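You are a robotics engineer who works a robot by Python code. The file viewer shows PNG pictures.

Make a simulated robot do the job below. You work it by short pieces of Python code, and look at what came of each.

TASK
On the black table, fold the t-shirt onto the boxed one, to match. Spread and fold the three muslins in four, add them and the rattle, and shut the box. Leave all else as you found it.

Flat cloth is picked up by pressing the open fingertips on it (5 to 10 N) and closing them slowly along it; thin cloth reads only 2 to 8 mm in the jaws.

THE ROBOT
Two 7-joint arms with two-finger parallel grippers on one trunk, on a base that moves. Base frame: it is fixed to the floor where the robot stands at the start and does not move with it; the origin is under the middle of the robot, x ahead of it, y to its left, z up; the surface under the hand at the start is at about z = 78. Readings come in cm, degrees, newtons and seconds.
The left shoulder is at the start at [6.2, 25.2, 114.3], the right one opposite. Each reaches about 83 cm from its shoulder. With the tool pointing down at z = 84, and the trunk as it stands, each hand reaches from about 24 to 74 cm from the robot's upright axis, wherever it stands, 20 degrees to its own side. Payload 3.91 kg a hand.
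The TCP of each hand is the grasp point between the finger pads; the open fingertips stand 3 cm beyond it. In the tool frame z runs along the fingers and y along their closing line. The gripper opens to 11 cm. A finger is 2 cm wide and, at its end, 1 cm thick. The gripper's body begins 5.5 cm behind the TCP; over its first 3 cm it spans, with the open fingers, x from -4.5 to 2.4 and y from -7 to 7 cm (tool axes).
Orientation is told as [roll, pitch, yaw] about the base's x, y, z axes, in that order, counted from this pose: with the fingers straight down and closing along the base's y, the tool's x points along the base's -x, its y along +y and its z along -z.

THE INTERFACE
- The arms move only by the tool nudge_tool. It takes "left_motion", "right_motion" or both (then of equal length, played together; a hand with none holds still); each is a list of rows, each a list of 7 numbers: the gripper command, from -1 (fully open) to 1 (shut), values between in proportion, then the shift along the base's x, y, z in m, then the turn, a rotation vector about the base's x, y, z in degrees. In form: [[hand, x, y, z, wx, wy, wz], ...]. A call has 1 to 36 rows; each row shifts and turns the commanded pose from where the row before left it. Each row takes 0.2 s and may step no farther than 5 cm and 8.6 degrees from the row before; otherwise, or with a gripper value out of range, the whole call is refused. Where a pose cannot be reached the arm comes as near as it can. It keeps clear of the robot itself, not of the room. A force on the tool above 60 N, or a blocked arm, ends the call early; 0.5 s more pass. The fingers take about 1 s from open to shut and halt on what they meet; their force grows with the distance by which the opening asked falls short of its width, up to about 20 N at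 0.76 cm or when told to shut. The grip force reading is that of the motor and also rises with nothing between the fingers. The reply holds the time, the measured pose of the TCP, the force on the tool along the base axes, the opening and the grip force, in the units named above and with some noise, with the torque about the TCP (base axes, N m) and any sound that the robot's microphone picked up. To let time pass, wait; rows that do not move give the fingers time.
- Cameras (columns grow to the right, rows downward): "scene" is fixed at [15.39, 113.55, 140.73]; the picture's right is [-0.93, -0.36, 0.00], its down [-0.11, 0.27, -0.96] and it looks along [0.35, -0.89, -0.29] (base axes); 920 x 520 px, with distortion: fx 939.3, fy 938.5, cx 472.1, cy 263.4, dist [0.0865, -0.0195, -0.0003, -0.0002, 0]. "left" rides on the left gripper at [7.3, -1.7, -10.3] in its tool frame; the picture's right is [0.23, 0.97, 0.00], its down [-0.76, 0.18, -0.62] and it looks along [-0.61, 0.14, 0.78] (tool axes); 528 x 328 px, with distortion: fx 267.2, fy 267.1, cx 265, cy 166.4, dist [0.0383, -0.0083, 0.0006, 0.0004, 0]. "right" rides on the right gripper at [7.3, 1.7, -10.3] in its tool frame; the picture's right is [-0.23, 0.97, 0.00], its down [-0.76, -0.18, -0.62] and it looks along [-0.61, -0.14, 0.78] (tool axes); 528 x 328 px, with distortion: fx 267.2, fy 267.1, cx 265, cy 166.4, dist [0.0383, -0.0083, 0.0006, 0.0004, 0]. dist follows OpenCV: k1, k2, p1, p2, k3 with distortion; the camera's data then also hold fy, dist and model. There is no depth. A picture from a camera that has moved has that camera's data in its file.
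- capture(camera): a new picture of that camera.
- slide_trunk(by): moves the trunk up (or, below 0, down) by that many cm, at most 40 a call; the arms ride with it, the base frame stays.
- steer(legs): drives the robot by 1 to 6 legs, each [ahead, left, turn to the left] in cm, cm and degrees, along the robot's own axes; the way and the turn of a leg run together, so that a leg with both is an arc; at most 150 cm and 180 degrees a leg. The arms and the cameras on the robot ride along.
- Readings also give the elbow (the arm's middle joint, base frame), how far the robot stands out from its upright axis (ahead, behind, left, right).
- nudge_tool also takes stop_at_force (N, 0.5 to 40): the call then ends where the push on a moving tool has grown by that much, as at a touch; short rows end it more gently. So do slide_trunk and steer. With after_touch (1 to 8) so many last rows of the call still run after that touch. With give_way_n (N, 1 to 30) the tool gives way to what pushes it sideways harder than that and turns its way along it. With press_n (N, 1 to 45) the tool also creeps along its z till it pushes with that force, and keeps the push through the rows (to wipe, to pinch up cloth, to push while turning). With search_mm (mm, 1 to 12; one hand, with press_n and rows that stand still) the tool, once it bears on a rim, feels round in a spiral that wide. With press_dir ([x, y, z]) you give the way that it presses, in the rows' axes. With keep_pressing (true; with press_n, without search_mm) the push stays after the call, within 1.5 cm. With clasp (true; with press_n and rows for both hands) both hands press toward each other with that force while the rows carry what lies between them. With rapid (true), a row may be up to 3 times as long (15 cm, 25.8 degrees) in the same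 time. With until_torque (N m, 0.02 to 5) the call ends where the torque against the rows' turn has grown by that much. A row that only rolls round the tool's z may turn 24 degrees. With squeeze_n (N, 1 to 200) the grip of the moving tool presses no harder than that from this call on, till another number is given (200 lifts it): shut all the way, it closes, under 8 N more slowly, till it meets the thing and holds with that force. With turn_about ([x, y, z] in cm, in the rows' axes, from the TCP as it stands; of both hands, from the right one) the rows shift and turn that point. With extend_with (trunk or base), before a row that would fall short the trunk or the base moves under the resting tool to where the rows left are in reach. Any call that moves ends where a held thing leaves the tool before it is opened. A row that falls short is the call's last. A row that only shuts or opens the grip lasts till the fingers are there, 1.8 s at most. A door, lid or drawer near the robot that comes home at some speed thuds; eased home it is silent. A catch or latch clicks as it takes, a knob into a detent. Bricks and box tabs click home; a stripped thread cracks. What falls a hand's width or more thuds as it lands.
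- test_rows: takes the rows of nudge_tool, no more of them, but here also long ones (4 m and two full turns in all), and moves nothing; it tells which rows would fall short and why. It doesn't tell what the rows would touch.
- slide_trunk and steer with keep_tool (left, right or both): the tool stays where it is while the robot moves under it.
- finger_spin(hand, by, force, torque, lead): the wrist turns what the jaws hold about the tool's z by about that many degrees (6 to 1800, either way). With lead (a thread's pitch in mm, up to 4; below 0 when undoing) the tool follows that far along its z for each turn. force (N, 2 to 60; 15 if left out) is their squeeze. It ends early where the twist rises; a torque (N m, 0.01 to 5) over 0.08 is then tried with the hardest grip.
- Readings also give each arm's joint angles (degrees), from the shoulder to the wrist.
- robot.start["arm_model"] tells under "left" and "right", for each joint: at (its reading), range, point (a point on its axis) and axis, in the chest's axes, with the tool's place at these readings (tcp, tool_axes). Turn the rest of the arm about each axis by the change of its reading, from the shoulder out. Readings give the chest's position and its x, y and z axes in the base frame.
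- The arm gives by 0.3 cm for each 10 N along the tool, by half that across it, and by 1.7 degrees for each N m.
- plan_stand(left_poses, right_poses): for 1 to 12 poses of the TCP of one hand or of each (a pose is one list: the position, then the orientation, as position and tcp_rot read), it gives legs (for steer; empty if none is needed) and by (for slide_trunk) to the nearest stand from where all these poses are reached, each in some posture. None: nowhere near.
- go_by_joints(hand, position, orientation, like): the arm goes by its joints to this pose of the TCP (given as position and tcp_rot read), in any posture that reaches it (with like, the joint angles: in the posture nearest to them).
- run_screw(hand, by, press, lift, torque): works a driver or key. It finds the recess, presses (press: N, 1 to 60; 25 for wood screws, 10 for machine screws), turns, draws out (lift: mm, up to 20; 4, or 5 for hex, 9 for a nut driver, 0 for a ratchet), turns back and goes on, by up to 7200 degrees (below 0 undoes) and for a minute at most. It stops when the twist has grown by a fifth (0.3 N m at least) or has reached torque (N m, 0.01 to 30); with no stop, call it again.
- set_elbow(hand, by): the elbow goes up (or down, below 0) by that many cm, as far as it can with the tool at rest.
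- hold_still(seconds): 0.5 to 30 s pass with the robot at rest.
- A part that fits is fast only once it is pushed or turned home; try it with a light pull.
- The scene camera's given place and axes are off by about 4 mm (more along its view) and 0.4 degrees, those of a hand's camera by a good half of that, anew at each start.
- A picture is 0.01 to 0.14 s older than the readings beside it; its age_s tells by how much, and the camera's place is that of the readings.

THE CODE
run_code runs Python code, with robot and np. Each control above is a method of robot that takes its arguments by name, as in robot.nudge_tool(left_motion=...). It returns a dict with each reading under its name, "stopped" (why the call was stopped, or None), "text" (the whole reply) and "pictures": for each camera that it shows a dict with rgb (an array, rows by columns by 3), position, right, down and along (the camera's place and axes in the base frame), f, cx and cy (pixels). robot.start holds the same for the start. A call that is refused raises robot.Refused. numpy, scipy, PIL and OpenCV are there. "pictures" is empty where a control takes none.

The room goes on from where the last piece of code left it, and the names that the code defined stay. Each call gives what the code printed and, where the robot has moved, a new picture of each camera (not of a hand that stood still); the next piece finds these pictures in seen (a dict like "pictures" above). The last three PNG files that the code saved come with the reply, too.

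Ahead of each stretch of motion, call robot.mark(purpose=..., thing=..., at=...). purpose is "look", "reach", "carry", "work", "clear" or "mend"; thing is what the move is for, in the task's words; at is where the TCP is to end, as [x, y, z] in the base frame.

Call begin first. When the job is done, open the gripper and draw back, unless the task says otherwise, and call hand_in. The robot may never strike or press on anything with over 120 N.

Request:
begin()

```text
The code runs in /workdir/runs/start0.
time: 0.0
left_position: [32.35, 32.85, 113.44]
left_tcp_rot: [0.5, 0.0, 0.2]
left_force: [0.0, 0.0, 0.0]
left_moment: [0.0, 0.0, 0.0]
left_opening: 11.0
left_gripper_force: 0.0
left_joint angles: [16.0, 113.9, 37.8, 129.8, 124.6, -94.0, 51.2]
left_elbow: [11.2, 54.89, 128.79]
right_position: [36.33, 0.3, 121.06]
right_tcp_rot: [-0.1, -0.1, 0.1]
right_force: [0.0, 0.0, 0.0]
right_moment: [0.0, 0.0, 0.0]
right_opening: 11.0
right_gripper_force: 0.0
right_joint angles: [151.8, 12.9, -84.2, 96.6, -53.7, 98.5, -91.9]
right_elbow: [33.0, -29.68, 133.92]
trunk travel left (down, up): [-40.6, 10.8]
robot x, y, heading: [-0.18, -0.26, -0.1]
stands out: [42.0, 29.0, 63.0, 36.0]
chest position: [4.44, -0.01, 115.2]
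chest axes: [[0.8974, 0.0, -0.4412], [0.0, 1.0, 0.0], [0.4412, 0.0, 0.8974]]
at 0 s; pictures: scene, right, left
```

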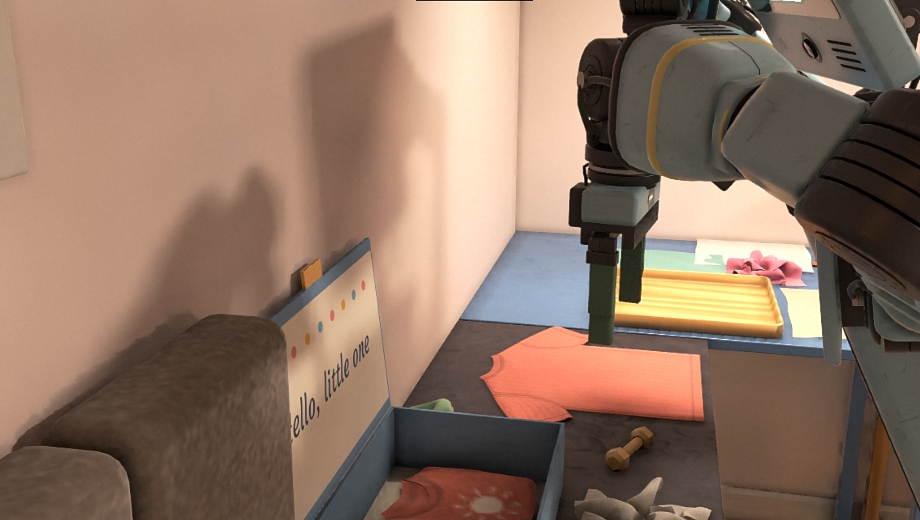

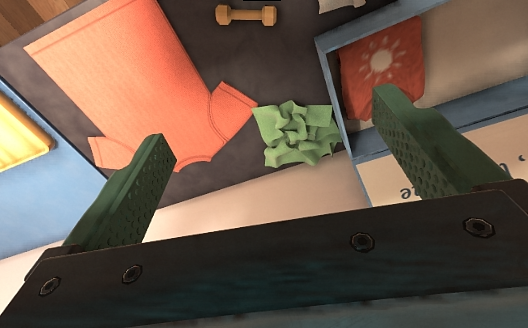

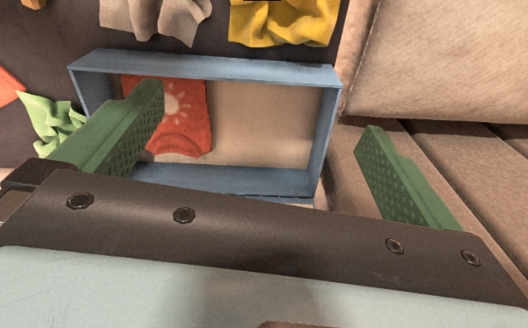

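```python
import cv2, os, json
from PIL import Image
print(robot.start.keys())
for k,v in robot.start['pictures'].items():
    print(k,{a:(b if a!='rgb' else b.shape) for a,b in v.items()})
print(robot.start['arm_model'])
print(robot.start['text'])
print(os.listdir('.'))
for k,v in robot.start['pictures'].items():
    im=Image.fromarray(v['rgb']); s=2 if k=='scene' else 3
    im.resize((im.width*s,im.height*s),Image.LANCZOS).save(f'{k}_big.png')
```

```text
dict_keys(['stopped', 'text', 'time', 'left_position', 'left_tcp_rot', 'left_force', 'left_moment', 'left_opening', 'left_gripper_force', 'left_joint angles', 'left_elbow', 'right_position', 'right_tcp_rot', 'right_force', 'right_moment', 'right_opening', 'right_gripper_force', 'right_joint angles', 'right_elbow', 'trunk travel left (down, up)', 'robot x, y, heading', 'stands out', 'chest position', 'chest axes', 'pictures', 'arm_model'])
scene {'position': array([ 15.39, 113.55, 140.73]), 'right': array([-0.9318, -0.363 ,  0.    ]), 'down': array([-0.1066,  0.2737, -0.9559]), 'along': array([ 0.347 , -0.8907, -0.2937]), 'f': 939.3, 'cx': 472.1, 'cy': 263.4, 'fy': 938.5, 'dist': array([ 0.0865, -0.0195, -0.0003, -0.0002,  0.    ]), 'model': 'radial', 'age_s': 0.04, 'rgb': (520, 920, 3)}
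right {'position': array([ 28.95,   2.01, 131.34]), 'right': array([ 0.2248,  0.9744, -0.0021]), 'down': array([ 0.76  , -0.174 ,  0.6262]), 'along': array([ 0.6098, -0.1424, -0.7797]), 'f': 267.2, 'cx': 265.0, 'cy': 166.4, 'fy': 267.1, 'dist': array([ 0.0383, -0.0083,  0.0006,  0.0004,  0.    ]), 'model': 'radial', 'age_s': 0.038, 'rgb': (328, 528, 3)}
left {'position': array([ 25.04,  31.05, 123.65]), 'right': array([-0.2305,  0.9731,  0.0081]), 'down': array([0.761 , 0.175 , 0.6246]), 'along': array([ 0.6063,  0.1502, -0.7809]), 'f': 267.2, 'cx': 265.0, 'cy': 166.4, 'fy': 267.1, 'dist': array([ 0.0383, -0.0083,  0.0006,  0.0004,  0.    ]), 'model': 'radial', 'age_s': 0.02, 'rgb': (328, 528, 3)}
{'left': {'at': [16.04, 113.9, 37.8, 129.78, 124.57, -93.97, 51.16], 'range': [[-66.0, 170.0], [-23.0, 147.0], [-147.0, 147.0], [2.0, 144.0], [-164.0, 164.0], [-115.0, 115.0], [-172.0, 172.0]], 'point': [[2.0, 18.2, 0.0], [2.0, 25.2, 0.0], [0.88, 34.33, 3.89], [0.09, 54.88, 15.23], [6.26, 48.89, 20.85], [17.47, 32.68, 27.79], [19.89, 32.73, 22.85]], 'axis': [[0.0, -1.0, 0.0], [0.9611, 0.0, 0.2762], [0.1119, -0.9143, -0.3894], [0.7886, 0.3201, -0.525], [-0.5363, 0.7758, -0.3324], [-0.6952, -0.6294, -0.3473], [-0.4404, -0.0089, 0.8978]], 'slides': [False, False, False, False, False, False, False], 'tcp': [25.83, 32.85, 10.73], 'tool_axes': [[-0.8978, -0.0029, -0.4404], [-0.0065, 1.0, 0.0067], [0.4404, 0.0089, -0.8978]]}, 'right': {'at': [151.81, 12.88, -84.22, 96.55, -53.66, 98.46, -91.88], 'range': [[-66.0, 170.0], [-23.0, 147.0], [-147.0, 147.0], [2.0, 144.0], [-164.0, 164.0], [-115.0, 115.0], [-172.0, 172.0]], 'point': [[2.0, -18.2, 0.0], [2.0, -25.2, 0.0], [6.6, -27.43, 8.58], [17.38, -29.71, 29.32], [18.39, -20.32, 33.38], [17.63, 0.34, 36.37], [20.07, 0.33, 31.44]], 'axis':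 [[0.0, -1.0, 0.0], [0.8814, 0.0, -0.4724], [0.4605, -0.2229, 0.8592], [-0.8875, -0.0981, 0.4503], [-0.0366, 0.989, 0.1434], [-0.896, 0.0311, -0.443], [0.4432, -0.0024, -0.8964]], 'slides': [False, False, False, False, False, False, False], 'tcp': [26.05, 0.3, 19.34], 'tool_axes': [[-0.8964, -0.0018, -0.4432], [-0.0006, 1.0, -0.0029], [0.4432, -0.0024, -0.8964]]}}
time: 0.0
left_position: [32.35, 32.85, 113.44]
left_tcp_rot: [0.5, 0.0, 0.2]
left_force: [0.0, 0.0, 0.0]
left_moment: [0.0, 0.0, 0.0]
left_opening: 11.0
left_gripper_force: 0.0
left_joint angles: [16.0, 113.9, 37.8, 129.8, 124.6, -94.0, 51.2]
left_elbow: [11.2, 54.89, 128.79]
right_position: [36.33, 0.3, 121.06]
right_tcp_rot: [-0.1, -0.1, 0.1]
right_force: [0.0, 0.0, 0.0]
right_moment: [0.0, 0.0, 0.0]
right_opening: 11.0
right_gripper_force: 0.0
right_joint angles: [151.8, 12.9, -84.2, 96.6, -53.7, 98.5, -91.9]
right_elbow: [33.0, -29.68, 133.92]
trunk travel left (down, up): [-40.6, 10.8]
robot x, y, heading: [-0.18, -0.26, -0.1]
stands out: [42.0, 29.0, 63.0, 36.0]
chest position: [4.44, -0.01, 115.2]
chest axes: [[0.8974, 0.0, -0.4412], [0.0, 1.0, 0.0], [0.4412, 0.0, 0.8974]]
['now.json', '.link', '.new', '.mark', '.shown', 'printed.txt', 'pics']
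at 0 s; pictures: scene_big.png, right_big.png, left_big.png
```

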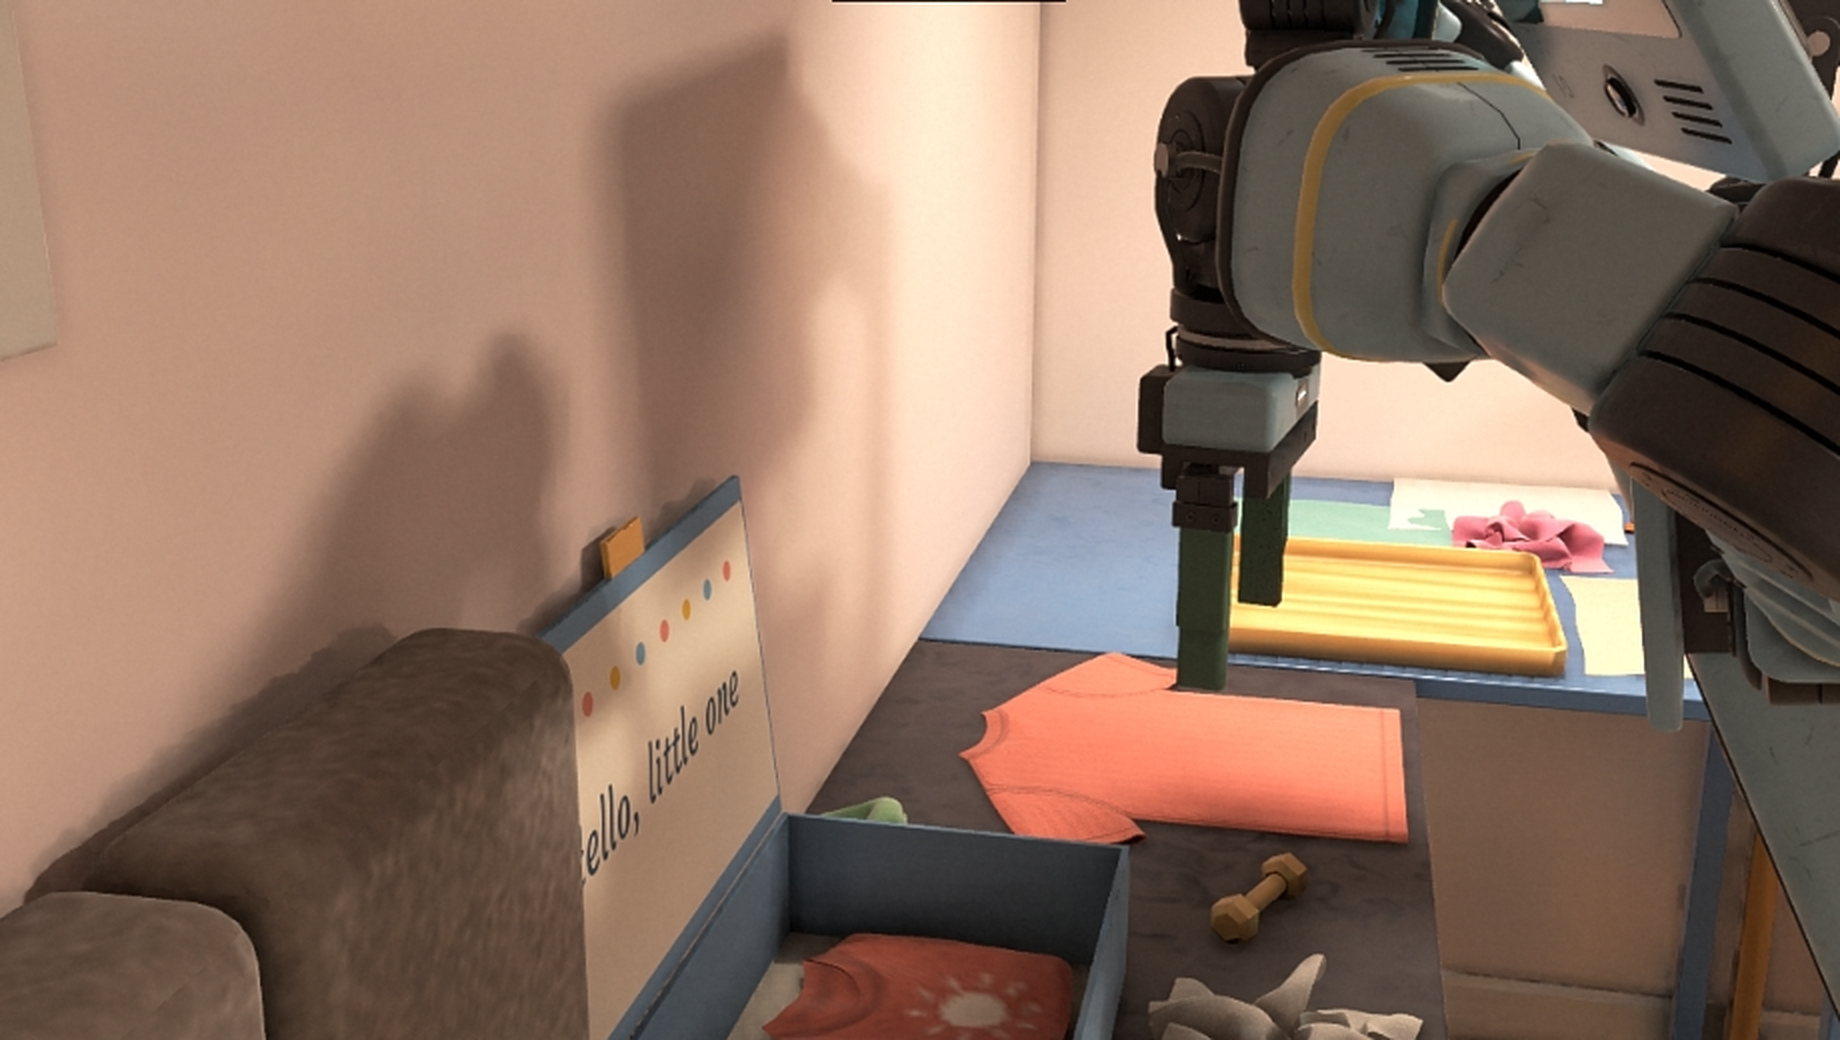

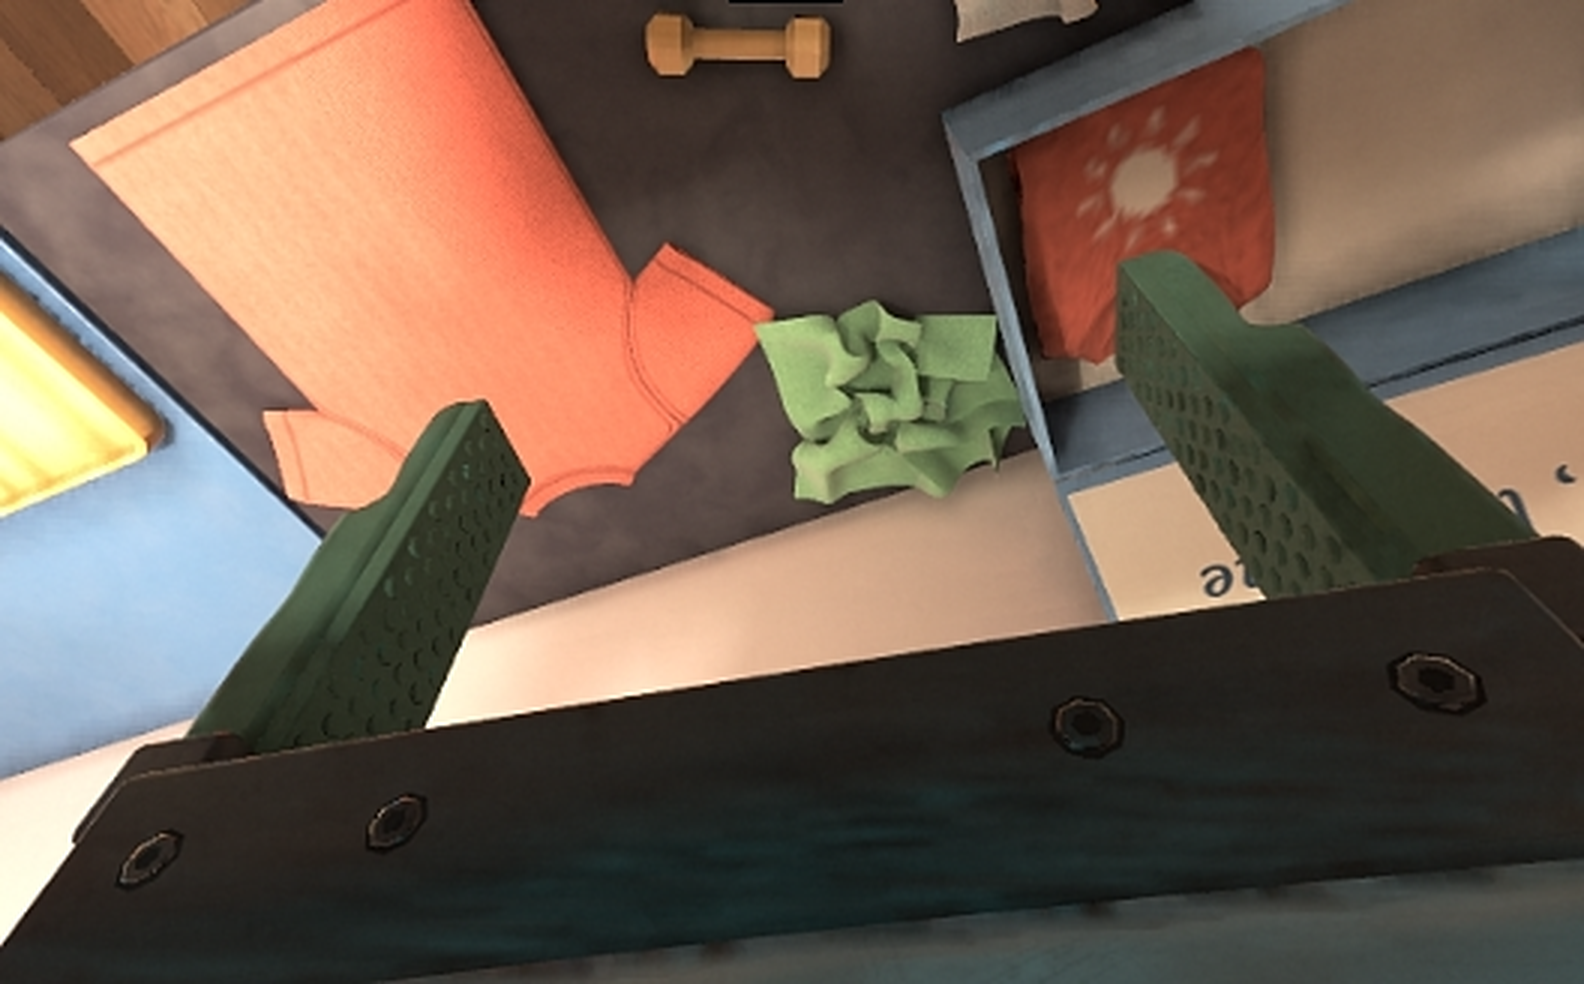

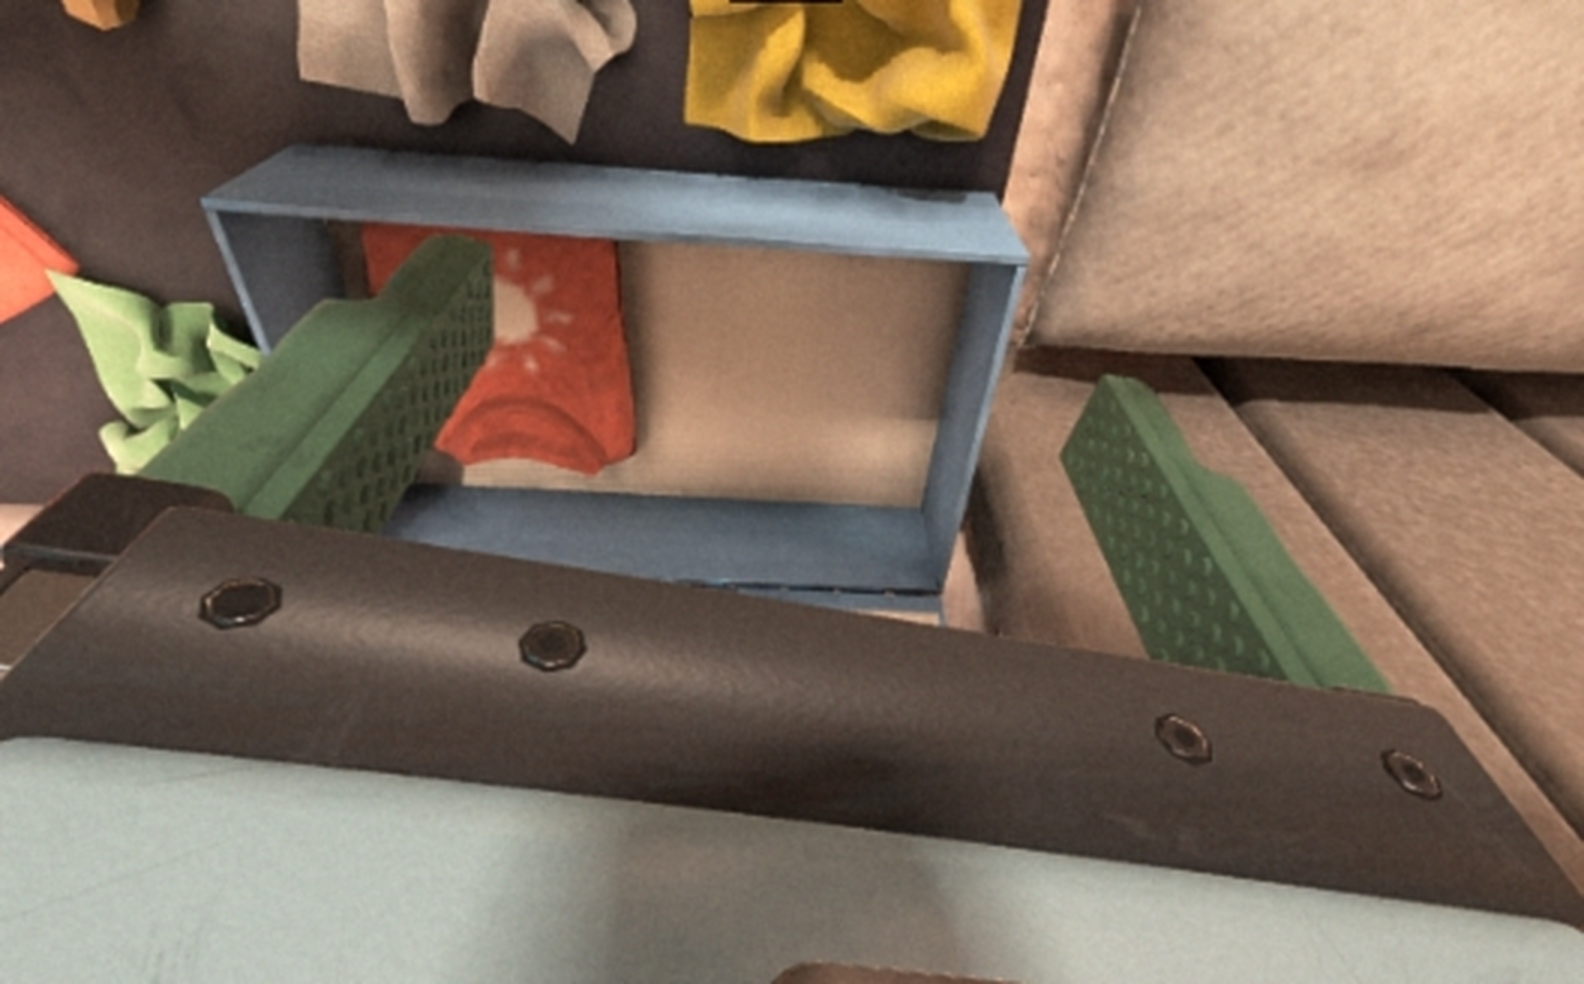

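```python
from scipy.spatial.transform import Rotation as Rot
def camR(p): 
    return np.array([p['right'],p['down'],p['along']],float)
def K(p): return np.array([[p['f'],0,p['cx']],[0,p.get('fy',p['f']),p['cy']],[0,0,1.]])
def proj(p,P):
    P=np.asarray(P,float); sh=P.shape[:-1]; Q=(P.reshape(-1,3)-p['position'])@camR(p).T
    z=Q[:,2]; x=Q[:,0]/z; y=Q[:,1]/z; r2=x*x+y*y; k1,k2,p1,p2,k3=p['dist']
    s=1+k1*r2+k2*r2**2
    xd=x*s+2*p1*x*y+p2*(r2+2*x*x); yd=y*s+p1*(r2+2*y*y)+2*p2*x*y
    uv=np.stack([p['f']*xd+p['cx'],p['fy']*yd+p['cy']],1)
    uv[(z<=0.1)|(r2>2.2)]=-1e4
    return uv.reshape(sh+(2,))
def ray(p,uv):
    n=cv2.undistortPoints(np.array([[uv]],float),K(p),np.array(p['dist'],float))[0,0]
    d=camR(p).T@np.array([n[0],n[1],1.]); return d/np.linalg.norm(d)
def onz(p,uv,z=78.):
    d=ray(p,uv); return p['position']+d*(z-p['position'][2])/d[2]
def tri(*obs):
    A=np.zeros((3,3)); b=np.zeros(3)
    for p,uv in obs:
        d=ray(p,uv); M=np.eye(3)-np.outer(d,d); A+=M; b+=M@p['position']
    X=np.linalg.solve(A,b)
    return X,[float(np.linalg.norm(np.cross(ray(p,uv),X-p['position']))) for p,uv in obs]
def ortho(p,xr=(15,85),yr=(-60,60),z=78.,s=12,grid=5,fn=None):
    # up = +x, left = +y
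    H=int((xr[1]-xr[0])*s); W=int((yr[1]-yr[0])*s)
    xs=xr[1]-(np.arange(H)+.5)/s; ys=yr[1]-(np.arange(W)+.5)/s
    X,Y=np.meshgrid(xs,ys,indexing='ij'); uv=proj(p,np.stack([X,Y,np.full_like(X,z)],-1)).astype(np.float32)
    im=cv2.remap(np.ascontiguousarray(p['rgb']),uv[...,0],uv[...,1],cv2.INTER_CUBIC)
    if grid:
        ov=im.copy()
        for x in range(int(np.ceil(xr[0]/grid))*grid,int(xr[1])+1,grid):
            r=int((xr[1]-x)*s); cv2.line(ov,(0,r),(W,r),(255,255,255),1)
        for y in range(int(np.ceil(yr[0]/grid))*grid,int(yr[1])+1,grid):
            c=int((yr[1]-y)*s); cv2.line(ov,(c,0),(c,H),(255,255,255),1)
        im=cv2.addWeighted(im,0.78,ov,0.22,0)
        for x in range(int(np.ceil(xr[0]/grid))*grid,int(xr[1])+1,grid):
            cv2.putText(im,str(x),(2,int((xr[1]-x)*s)+4),0,0.45,(0,255,255),1)
        for y in range(int(np.ceil(yr[0]/grid))*grid,int(yr[1])+1,grid):
            cv2.putText(im,str(y),(int((yr[1]-y)*s)-10,12),0,0.45,(0,255,255),1)
    if fn: Image.fromarray(im).save(fn)
    return im
S0=robot.start['pictures']
for k in S0: ortho(S0[k],xr=(10,85),yr=(-65,65),fn=f'o_{k}.png')
```

```text
at 0 s; pictures: o_scene.png, o_right.png, o_left.png
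```

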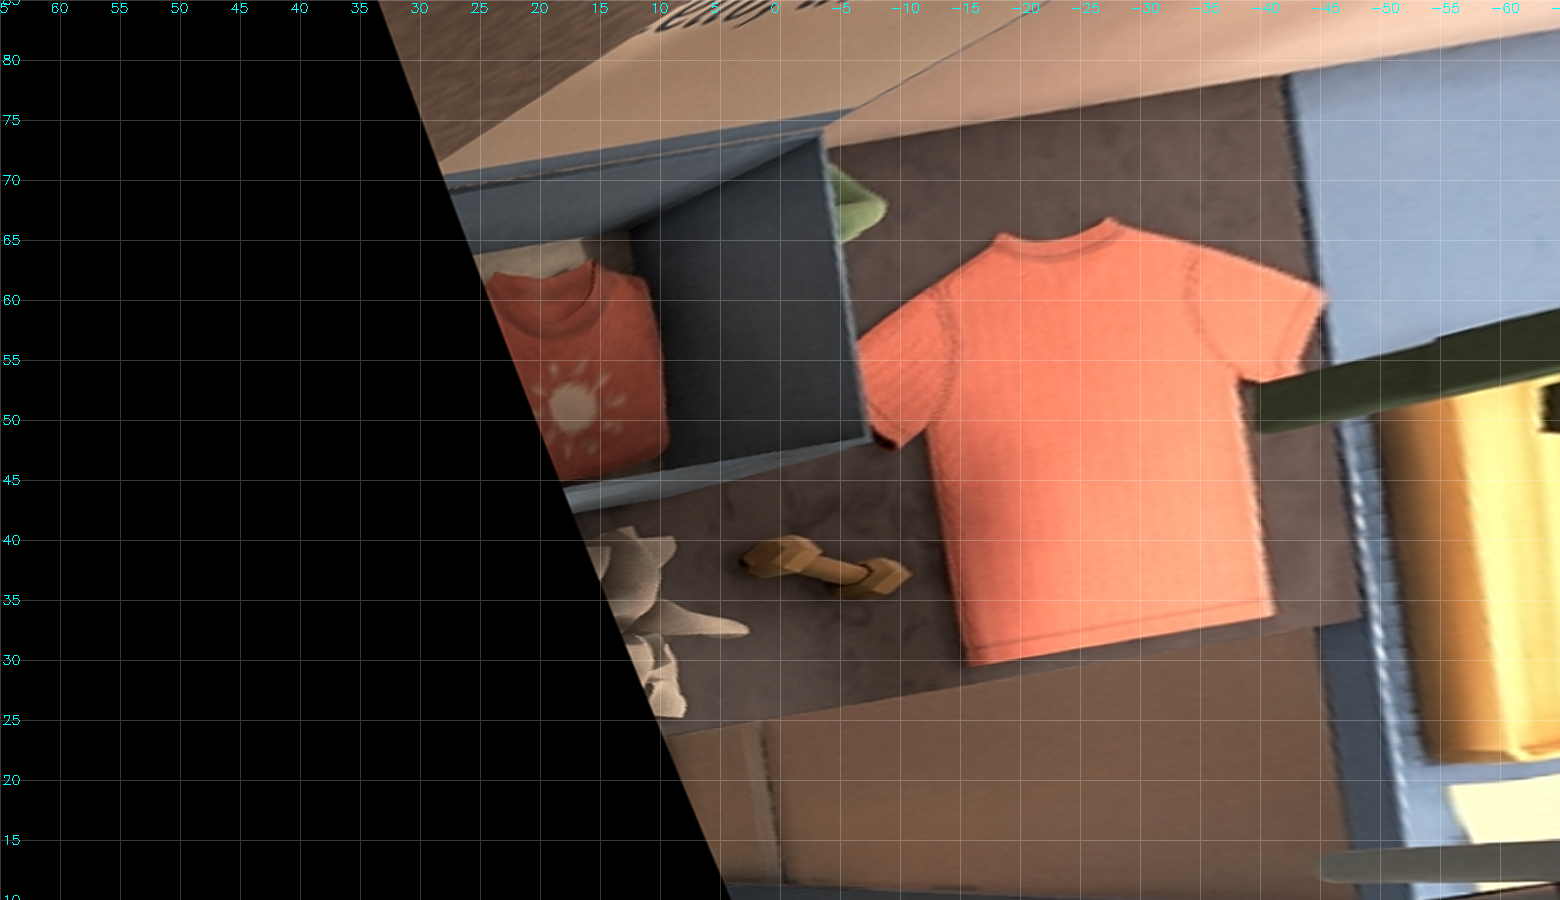

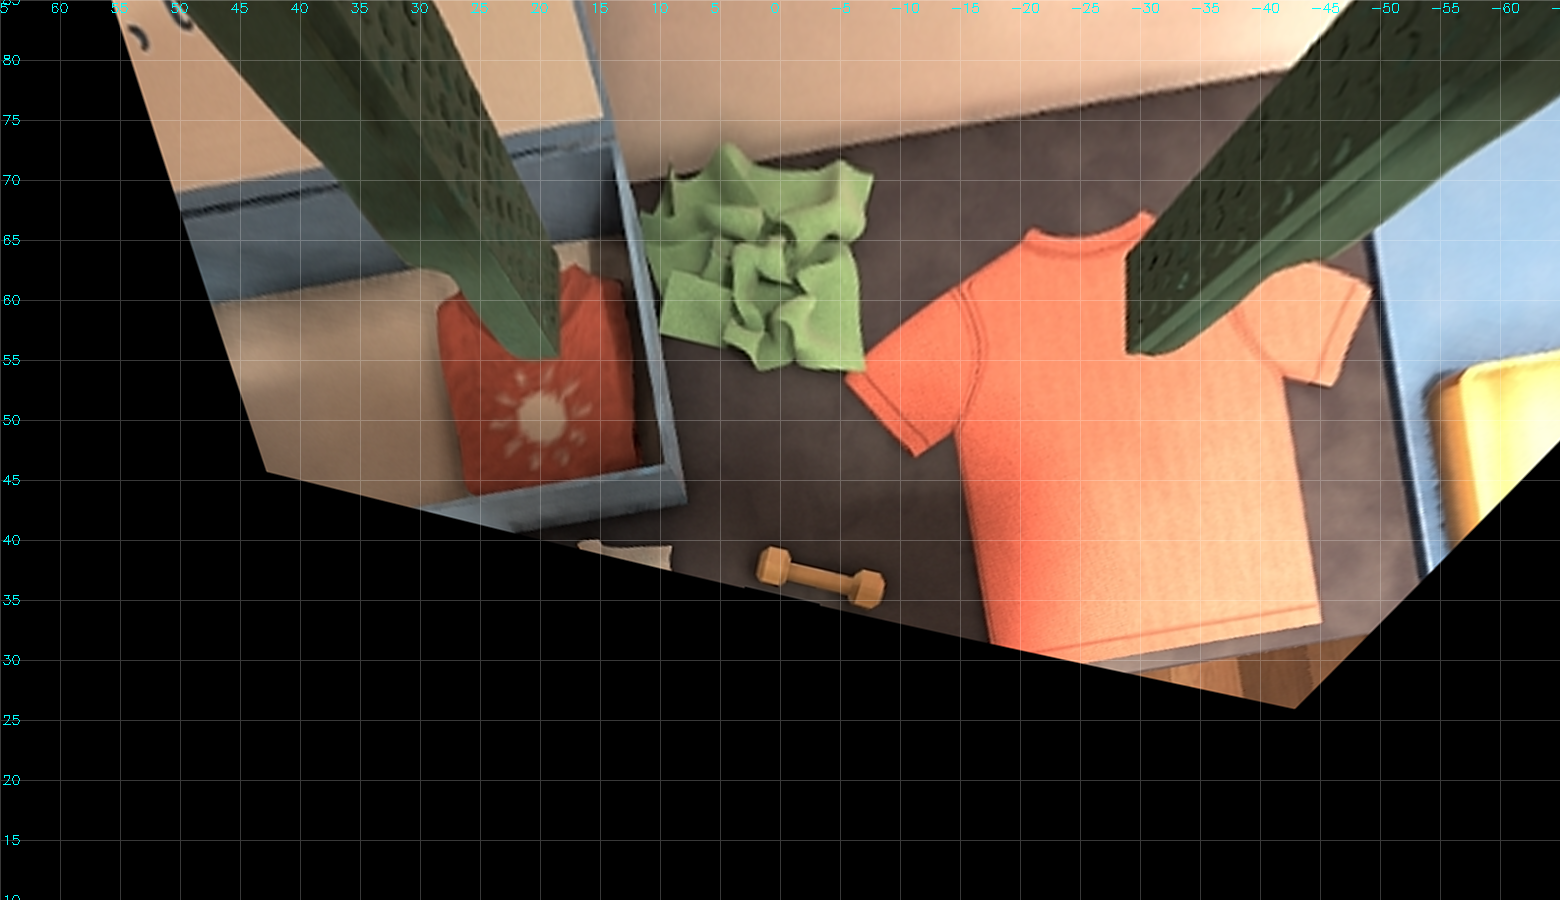

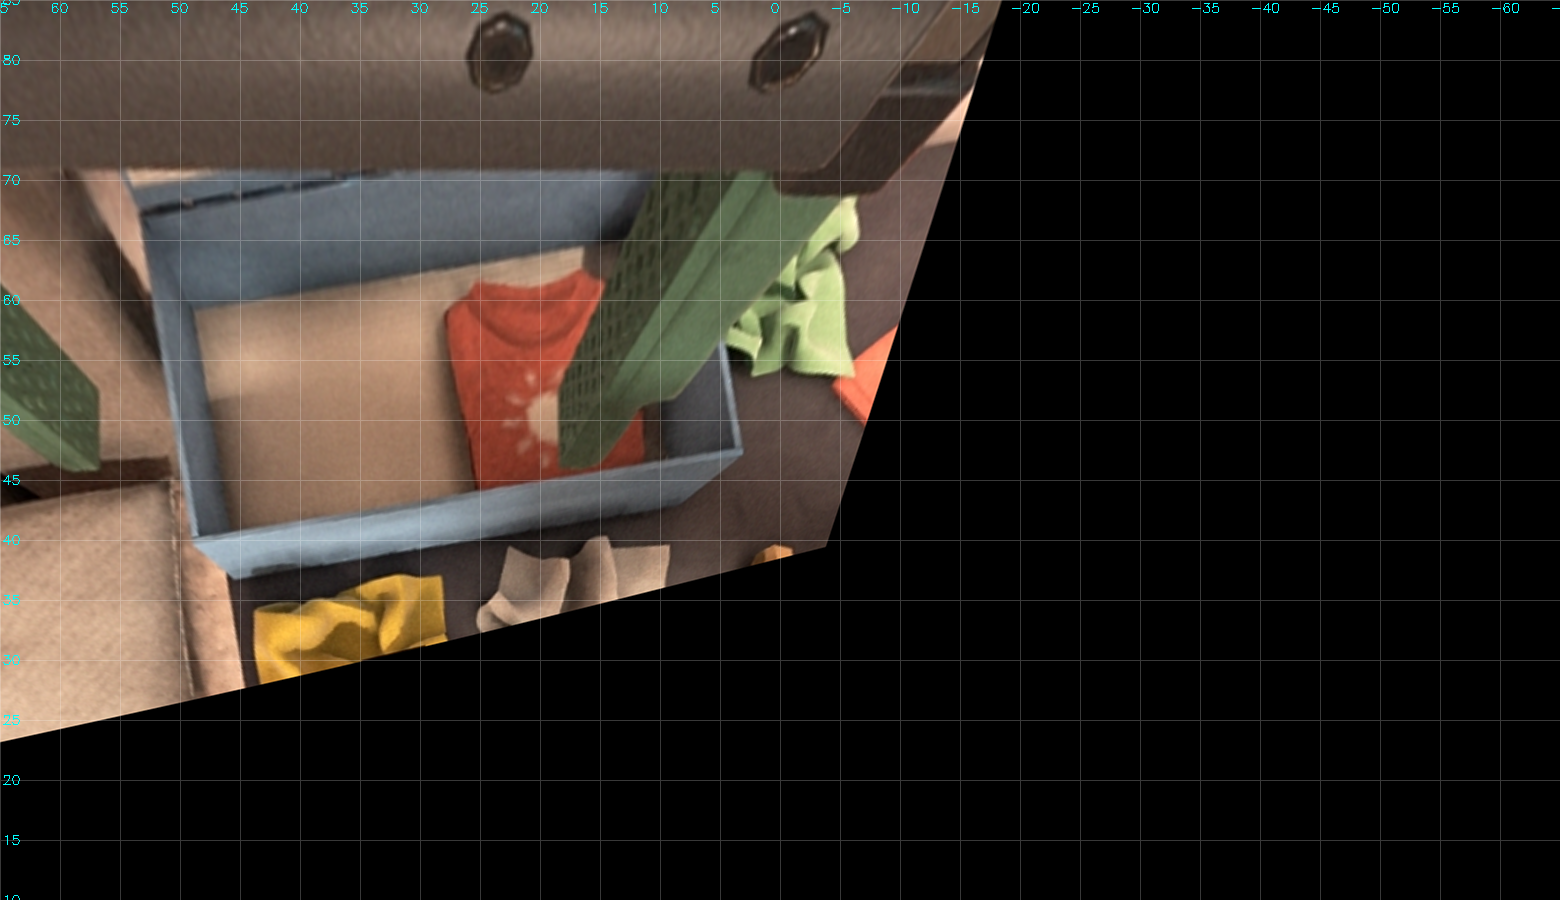

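```python
def b(k,u,v):
    s=2 if k=='scene' else 3
    return (S0[k],((u+.5)/s-.5,(v+.5)/s-.5))
pts={'hemR':[b('scene',1399,709),b('right',70,146)],
'colL':[b('scene',960,754),b('right',632,484)],
'colR':[b('scene',983,712),b('right',535,516)],
'slvRtop':[b('scene',1116,653),b('right',287,497)],
'slvLbot':[b('scene',1145,836),b('right',667,243)],
'slvLtop':[b('left',78,268),b('right',775,316)],
'greencorner':[b('left',47,270),b('right',755,326)],
'boxFRtop':[b('scene',1128,847),b('right',974,157),b('left',203,201)],
'boxFRbot':[b('right',943,113),b('left',292,146)],
'boxBRtop':[b('scene',783,813),b('right',1055,478)],
'sun':[b('scene',974,1010),b('right',1145,181)],
'beigecorner':[b('right',957,41),b('left',299,77)],
'rattleL':[b('scene',1236,917),b('right',808,47)],
'rattleR':[b('scene',1285,876),b('right',670,45)],
}
for k,v in pts.items():
    X,e=tri(*v); print(k,X.round(2),np.round(e,2))
```

```text
hemR [ 33.92 -47.18  75.62] [0.49 0.49]
colL [ 66.65 -21.28  76.71] [0.11 0.11]
colR [ 68.21 -30.98  76.5 ] [0.16 0.16]
slvRtop [ 62.07 -51.72  75.51] [0.15 0.15]
slvLbot [ 47.65 -11.47  76.98] [0.33 0.33]
slvLtop [54.24 -5.63 76.48] [0.21 0.21]
greencorner [54.64 -7.24 76.67] [0.17 0.17]
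boxFRtop [43.58  8.26 86.12] [0.33 0.11 0.27]
boxFRbot [43.34  7.92 77.26] [0.04 0.04]
boxBRtop [66.39 11.97 86.21] [0.03 0.03]
sun [49.85 19.53 79.39] [0.29 0.29]
beigecorner [39.55  9.06 77.82] [0.04 0.04]
rattleL [38.06  0.61 78.39] [0.32 0.32]
rattleR [36.28 -7.21 77.99] [0.36 0.36]
at 0 s; pictures: none, as the robot has not moved
```

```python
TH=np.radians(10.0); U=np.array([np.cos(TH),np.sin(TH),0]); V=np.array([-np.sin(TH),np.cos(TH),0]); Z=np.array([0,0,1.])
def W(u,v,z): return u*U+v*V+z*Z
def T(P): P=np.asarray(P,float); return np.array([P@U,P@V,P[2]])
def orthoT(p,ur=(20,78),vr=(-65,45),z=76.7,s=14,grid=5,fn=None,marks=(),gain=1.0):
    H=int((ur[1]-ur[0])*s); Wd=int((vr[1]-vr[0])*s)
    us=ur[1]-(np.arange(H)+.5)/s; vs=vr[1]-(np.arange(Wd)+.5)/s
    A,B=np.meshgrid(us,vs,indexing='ij'); P=A[...,None]*U+B[...,None]*V+z*Z
    uv=proj(p,P).astype(np.float32)
    im=cv2.remap(np.ascontiguousarray(p['rgb']),uv[...,0],uv[...,1],cv2.INTER_CUBIC)
    if gain!=1: im=np.clip(im.astype(float)*gain,0,255).astype(np.uint8)
    if grid:
        ov=im.copy()
        uu=range(int(np.ceil(ur[0]/grid))*grid,int(ur[1])+1,grid); vv=range(int(np.ceil(vr[0]/grid))*grid,int(vr[1])+1,grid)
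        for x in uu: r=int((ur[1]-x)*s); cv2.line(ov,(0,r),(Wd,r),(255,255,255),1)
        for y in vv: c=int((vr[1]-y)*s); cv2.line(ov,(c,0),(c,H),(255,255,255),1)
        im=cv2.addWeighted(im,0.8,ov,0.2,0)
        for x in uu: cv2.putText(im,str(x),(2,int((ur[1]-x)*s)+4),0,0.45,(0,255,255),1)
        for y in vv: cv2.putText(im,str(y),(int((vr[1]-y)*s)-10,12),0,0.45,(0,255,255),1)
    for m in marks: cv2.circle(im,(int((vr[1]-m[1])*s),int((ur[1]-m[0])*s)),4,(255,0,255),1)
    if fn: Image.fromarray(im).save(fn)
    return im
orthoT(S0['right'],ur=(20,76),vr=(-66,25),s=16,fn='a.png')
orthoT(S0['scene'],ur=(20,76),vr=(-66,25),s=16,fn='b.png')
orthoT(S0['left'],ur=(30,76),vr=(-15,50),z=79,s=20,fn='c.png')
for k,v in pts.items():
    X,e=tri(*v); print(k,T(X).round(2))
print('blue leg', T(onz(S0['scene'],(855,361),74)), 'lid corner ray')
```

```text
hemR [ 25.21 -52.36  75.62]
colL [ 61.94 -32.53  76.71]
colR [ 61.79 -42.35  76.5 ]
slvRtop [ 52.14 -61.71  75.51]
slvLbot [ 44.94 -19.57  76.98]
slvLtop [ 52.44 -14.96  76.48]
greencorner [ 52.55 -16.61  76.67]
boxFRtop [44.35  0.57 86.12]
boxFRbot [44.06  0.28 77.26]
boxBRtop [67.46  0.26 86.21]
sun [52.48 10.58 79.39]
beigecorner [40.52  2.06 77.82]
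rattleL [37.59 -6.01 78.39]
rattleR [ 34.48 -13.4   77.99]
blue leg [ -1.41944338 -58.88066298  74.        ] lid corner ray
at 0 s; pictures: a.png, b.png, c.png
```

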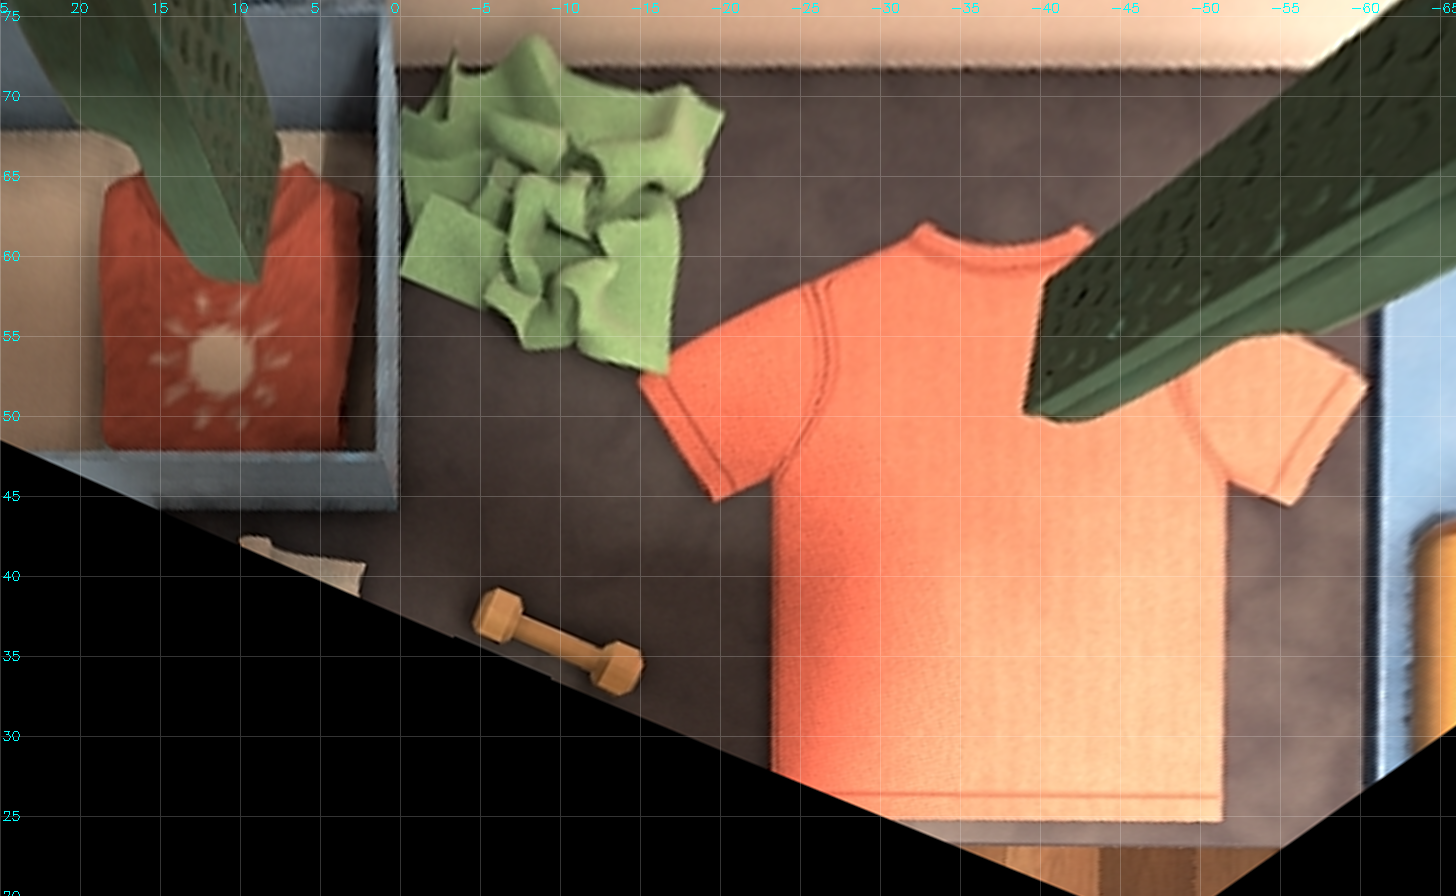

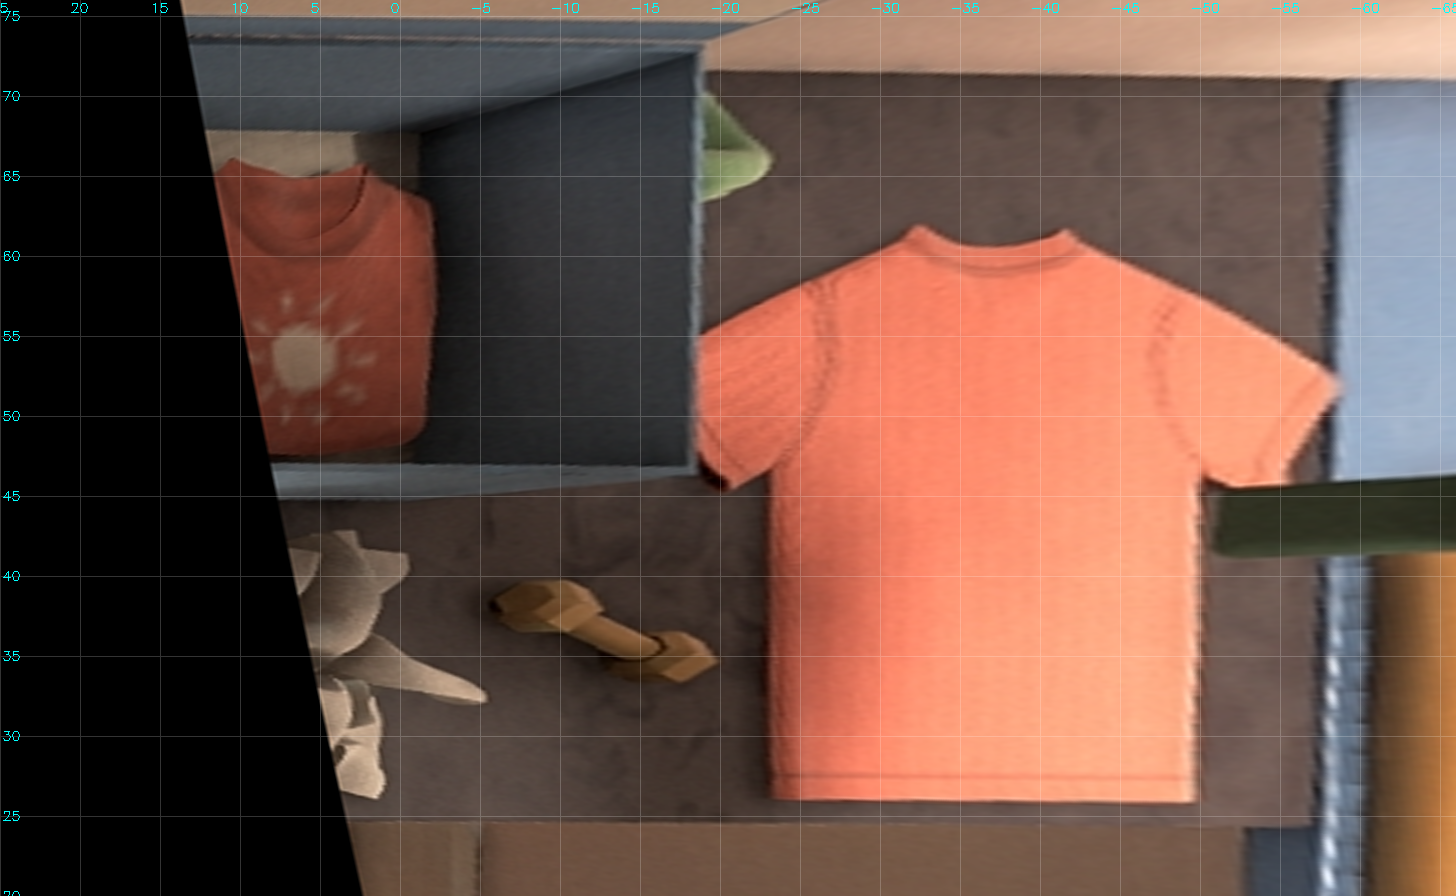

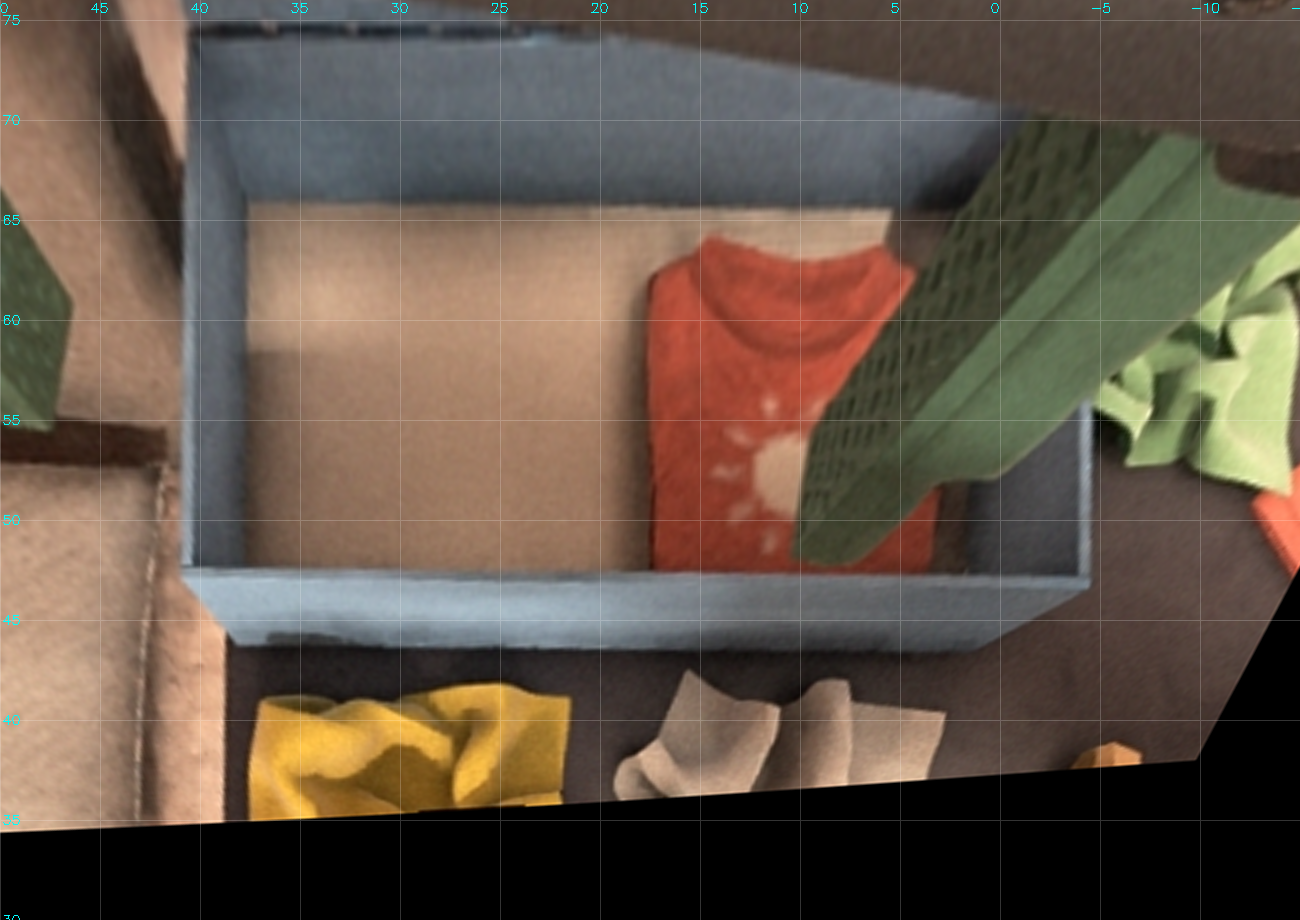

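```python
R0=np.diag([-1.,1,-1])
def rpy2R(a): return Rot.from_euler('xyz',a,degrees=True).as_matrix()@R0
def R2rpy(R): return Rot.from_matrix(R@R0).as_euler('xyz',degrees=True)
def rv(ax,deg): return Rot.from_rotvec(np.asarray(ax,float)/np.linalg.norm(ax)*np.radians(deg)).as_matrix()
def RT(yaw=0,lean=0,to=0):
    # yaw in table axes; lean: the fingers point by that many degrees toward table direction 'to' (0=+u, 90=+v)
    R=rv(Z,10+yaw)@R0
    if lean:
        d=np.cos(np.radians(to))*U+np.sin(np.radians(to))*V
        R=rv(np.cross(-Z,d),lean)@R
    return R
def tcp_from_tip(tip,R): return np.asarray(tip,float)-3.0*R[:,2]
ST=dict(robot.start)
def pose(h,st=None):
    st=st or ST
    return np.array(st[h+'_position'],float),rpy2R(st[h+'_tcp_rot'])
def longrows(h,targets,g=-1):
    p,R=pose(h); rows=[]
    for q,Q in targets:
        rows.append([g]+list((q-p)/100)+list(np.degrees(Rot.from_matrix(Q@R.T).as_rotvec()))); p,R=q,Q
    return [[float(x) for x in r] for r in rows]
def from_stand(stand,q,Q):
    u0,v0,hd=stand; Rz=rv(Z,-hd)
    return Rz@(q-W(u0,v0,0)),Rz@Q
def teststand(stand,L,Rr):
    L=[from_stand(stand,tcp_from_tip(W(*p),R),R) for p,R in L]; Rr=[from_stand(stand,tcp_from_tip(W(*p),R),R) for p,R in Rr]
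    kw={}
    if L: kw['left_motion']=longrows('left',L)
    if Rr: kw['right_motion']=longrows('right',Rr)
    return robot.test_rows(**kw)
for stand in [(-4,-22,10),(-4,-22,0),(-6,-20,0)]:
    L=[((27,-30,95),RT()),((27,-49,77),RT()),((27,-45,82),RT(0,20,-90)),((27,-40,78.5),RT(0,40,-90))]
    Rr=[((49,-50,100),RT()),((49,-56,77),RT()),((49,-45,88),RT(0,20,-90)),((49,-33,78.5),RT(0,40,-90))]
    r=teststand(stand,L,Rr); print(stand,r['text'])
    Rr=[((27,-25,95),RT()),((27,-25.5,77),RT()),((27,-30,82),RT(0,20,90)),((27,-35,78.5),RT(0,40,90))]
    L=[((49,-10,100),RT()),((49,-19,77),RT()),((49,-30,88),RT(0,20,90)),((49,-42,78.5),RT(0,40,90))]
    r=teststand(stand,L,Rr); print(stand,r['text'])
print(r.keys())
```

```text
(-4, -22, 10) left hand would fall short: row 1, 2, 3, 4 (row 1: joint 2 at its end (1 is at the shoulder); short by 19.5 cm and 0.0 degrees; another posture of the arm reaches the last pose; with extend_with the robot looks for a place from which the rows are in reach)
(-4, -22, 10) left hand would fall short: row 1, 2, 3, 4 (row 1: joint 2 at its end (1 is at the shoulder); short by 3.7 cm and 0.0 degrees; no clear posture reaches the last pose from here; it does with the base 0.0 cm ahead and -30.0 to the left; with extend_with the robot looks for a place from which the rows are in reach)
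(-4, -22, 0) left hand would fall short: row 1, 2, 3, 4 (row 1: joint 2 at its end (1 is at the shoulder); short by 13.9 cm and 3.0 degrees; another posture of the arm reaches the last pose; with extend_with the robot looks for a place from which the rows are in reach)
(-4, -22, 0) left hand would fall short: row 2, 3, 4 (row 2: joint 1, 2 at its end (1 is at the shoulder); short by 7.5 cm and 0.0 degrees; no clear posture reaches the last pose from here; it does with the base 14.1 cm ahead and -14.1 to the left; with extend_with the robot looks for a place from which the rows are in reach)
(-6, -20, 0) left hand would fall short: row 1, 2, 3, 4 (row 1: joint 2 at its end (1 is at the shoulder); short by 15.5 cm and 3.0 degrees; another posture of the arm reaches the last pose; with extend_with the robot looks for a place from which the rows are in reach)
(-6, -20, 0) left hand would fall short: row 2, 3, 4 (row 2: joint 1, 2 at its end (1 is at the shoulder); short by 13.7 cm and 0.0 degrees; no clear posture reaches the last pose from here; it does with the base 14.1 cm ahead and -14.1 to the left; with extend_with the robot looks for a place from which the rows are in reach)
dict_keys(['stopped', 'text', 'left hand would fall short', 'pictures'])
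at 0 s; pictures: scene
```

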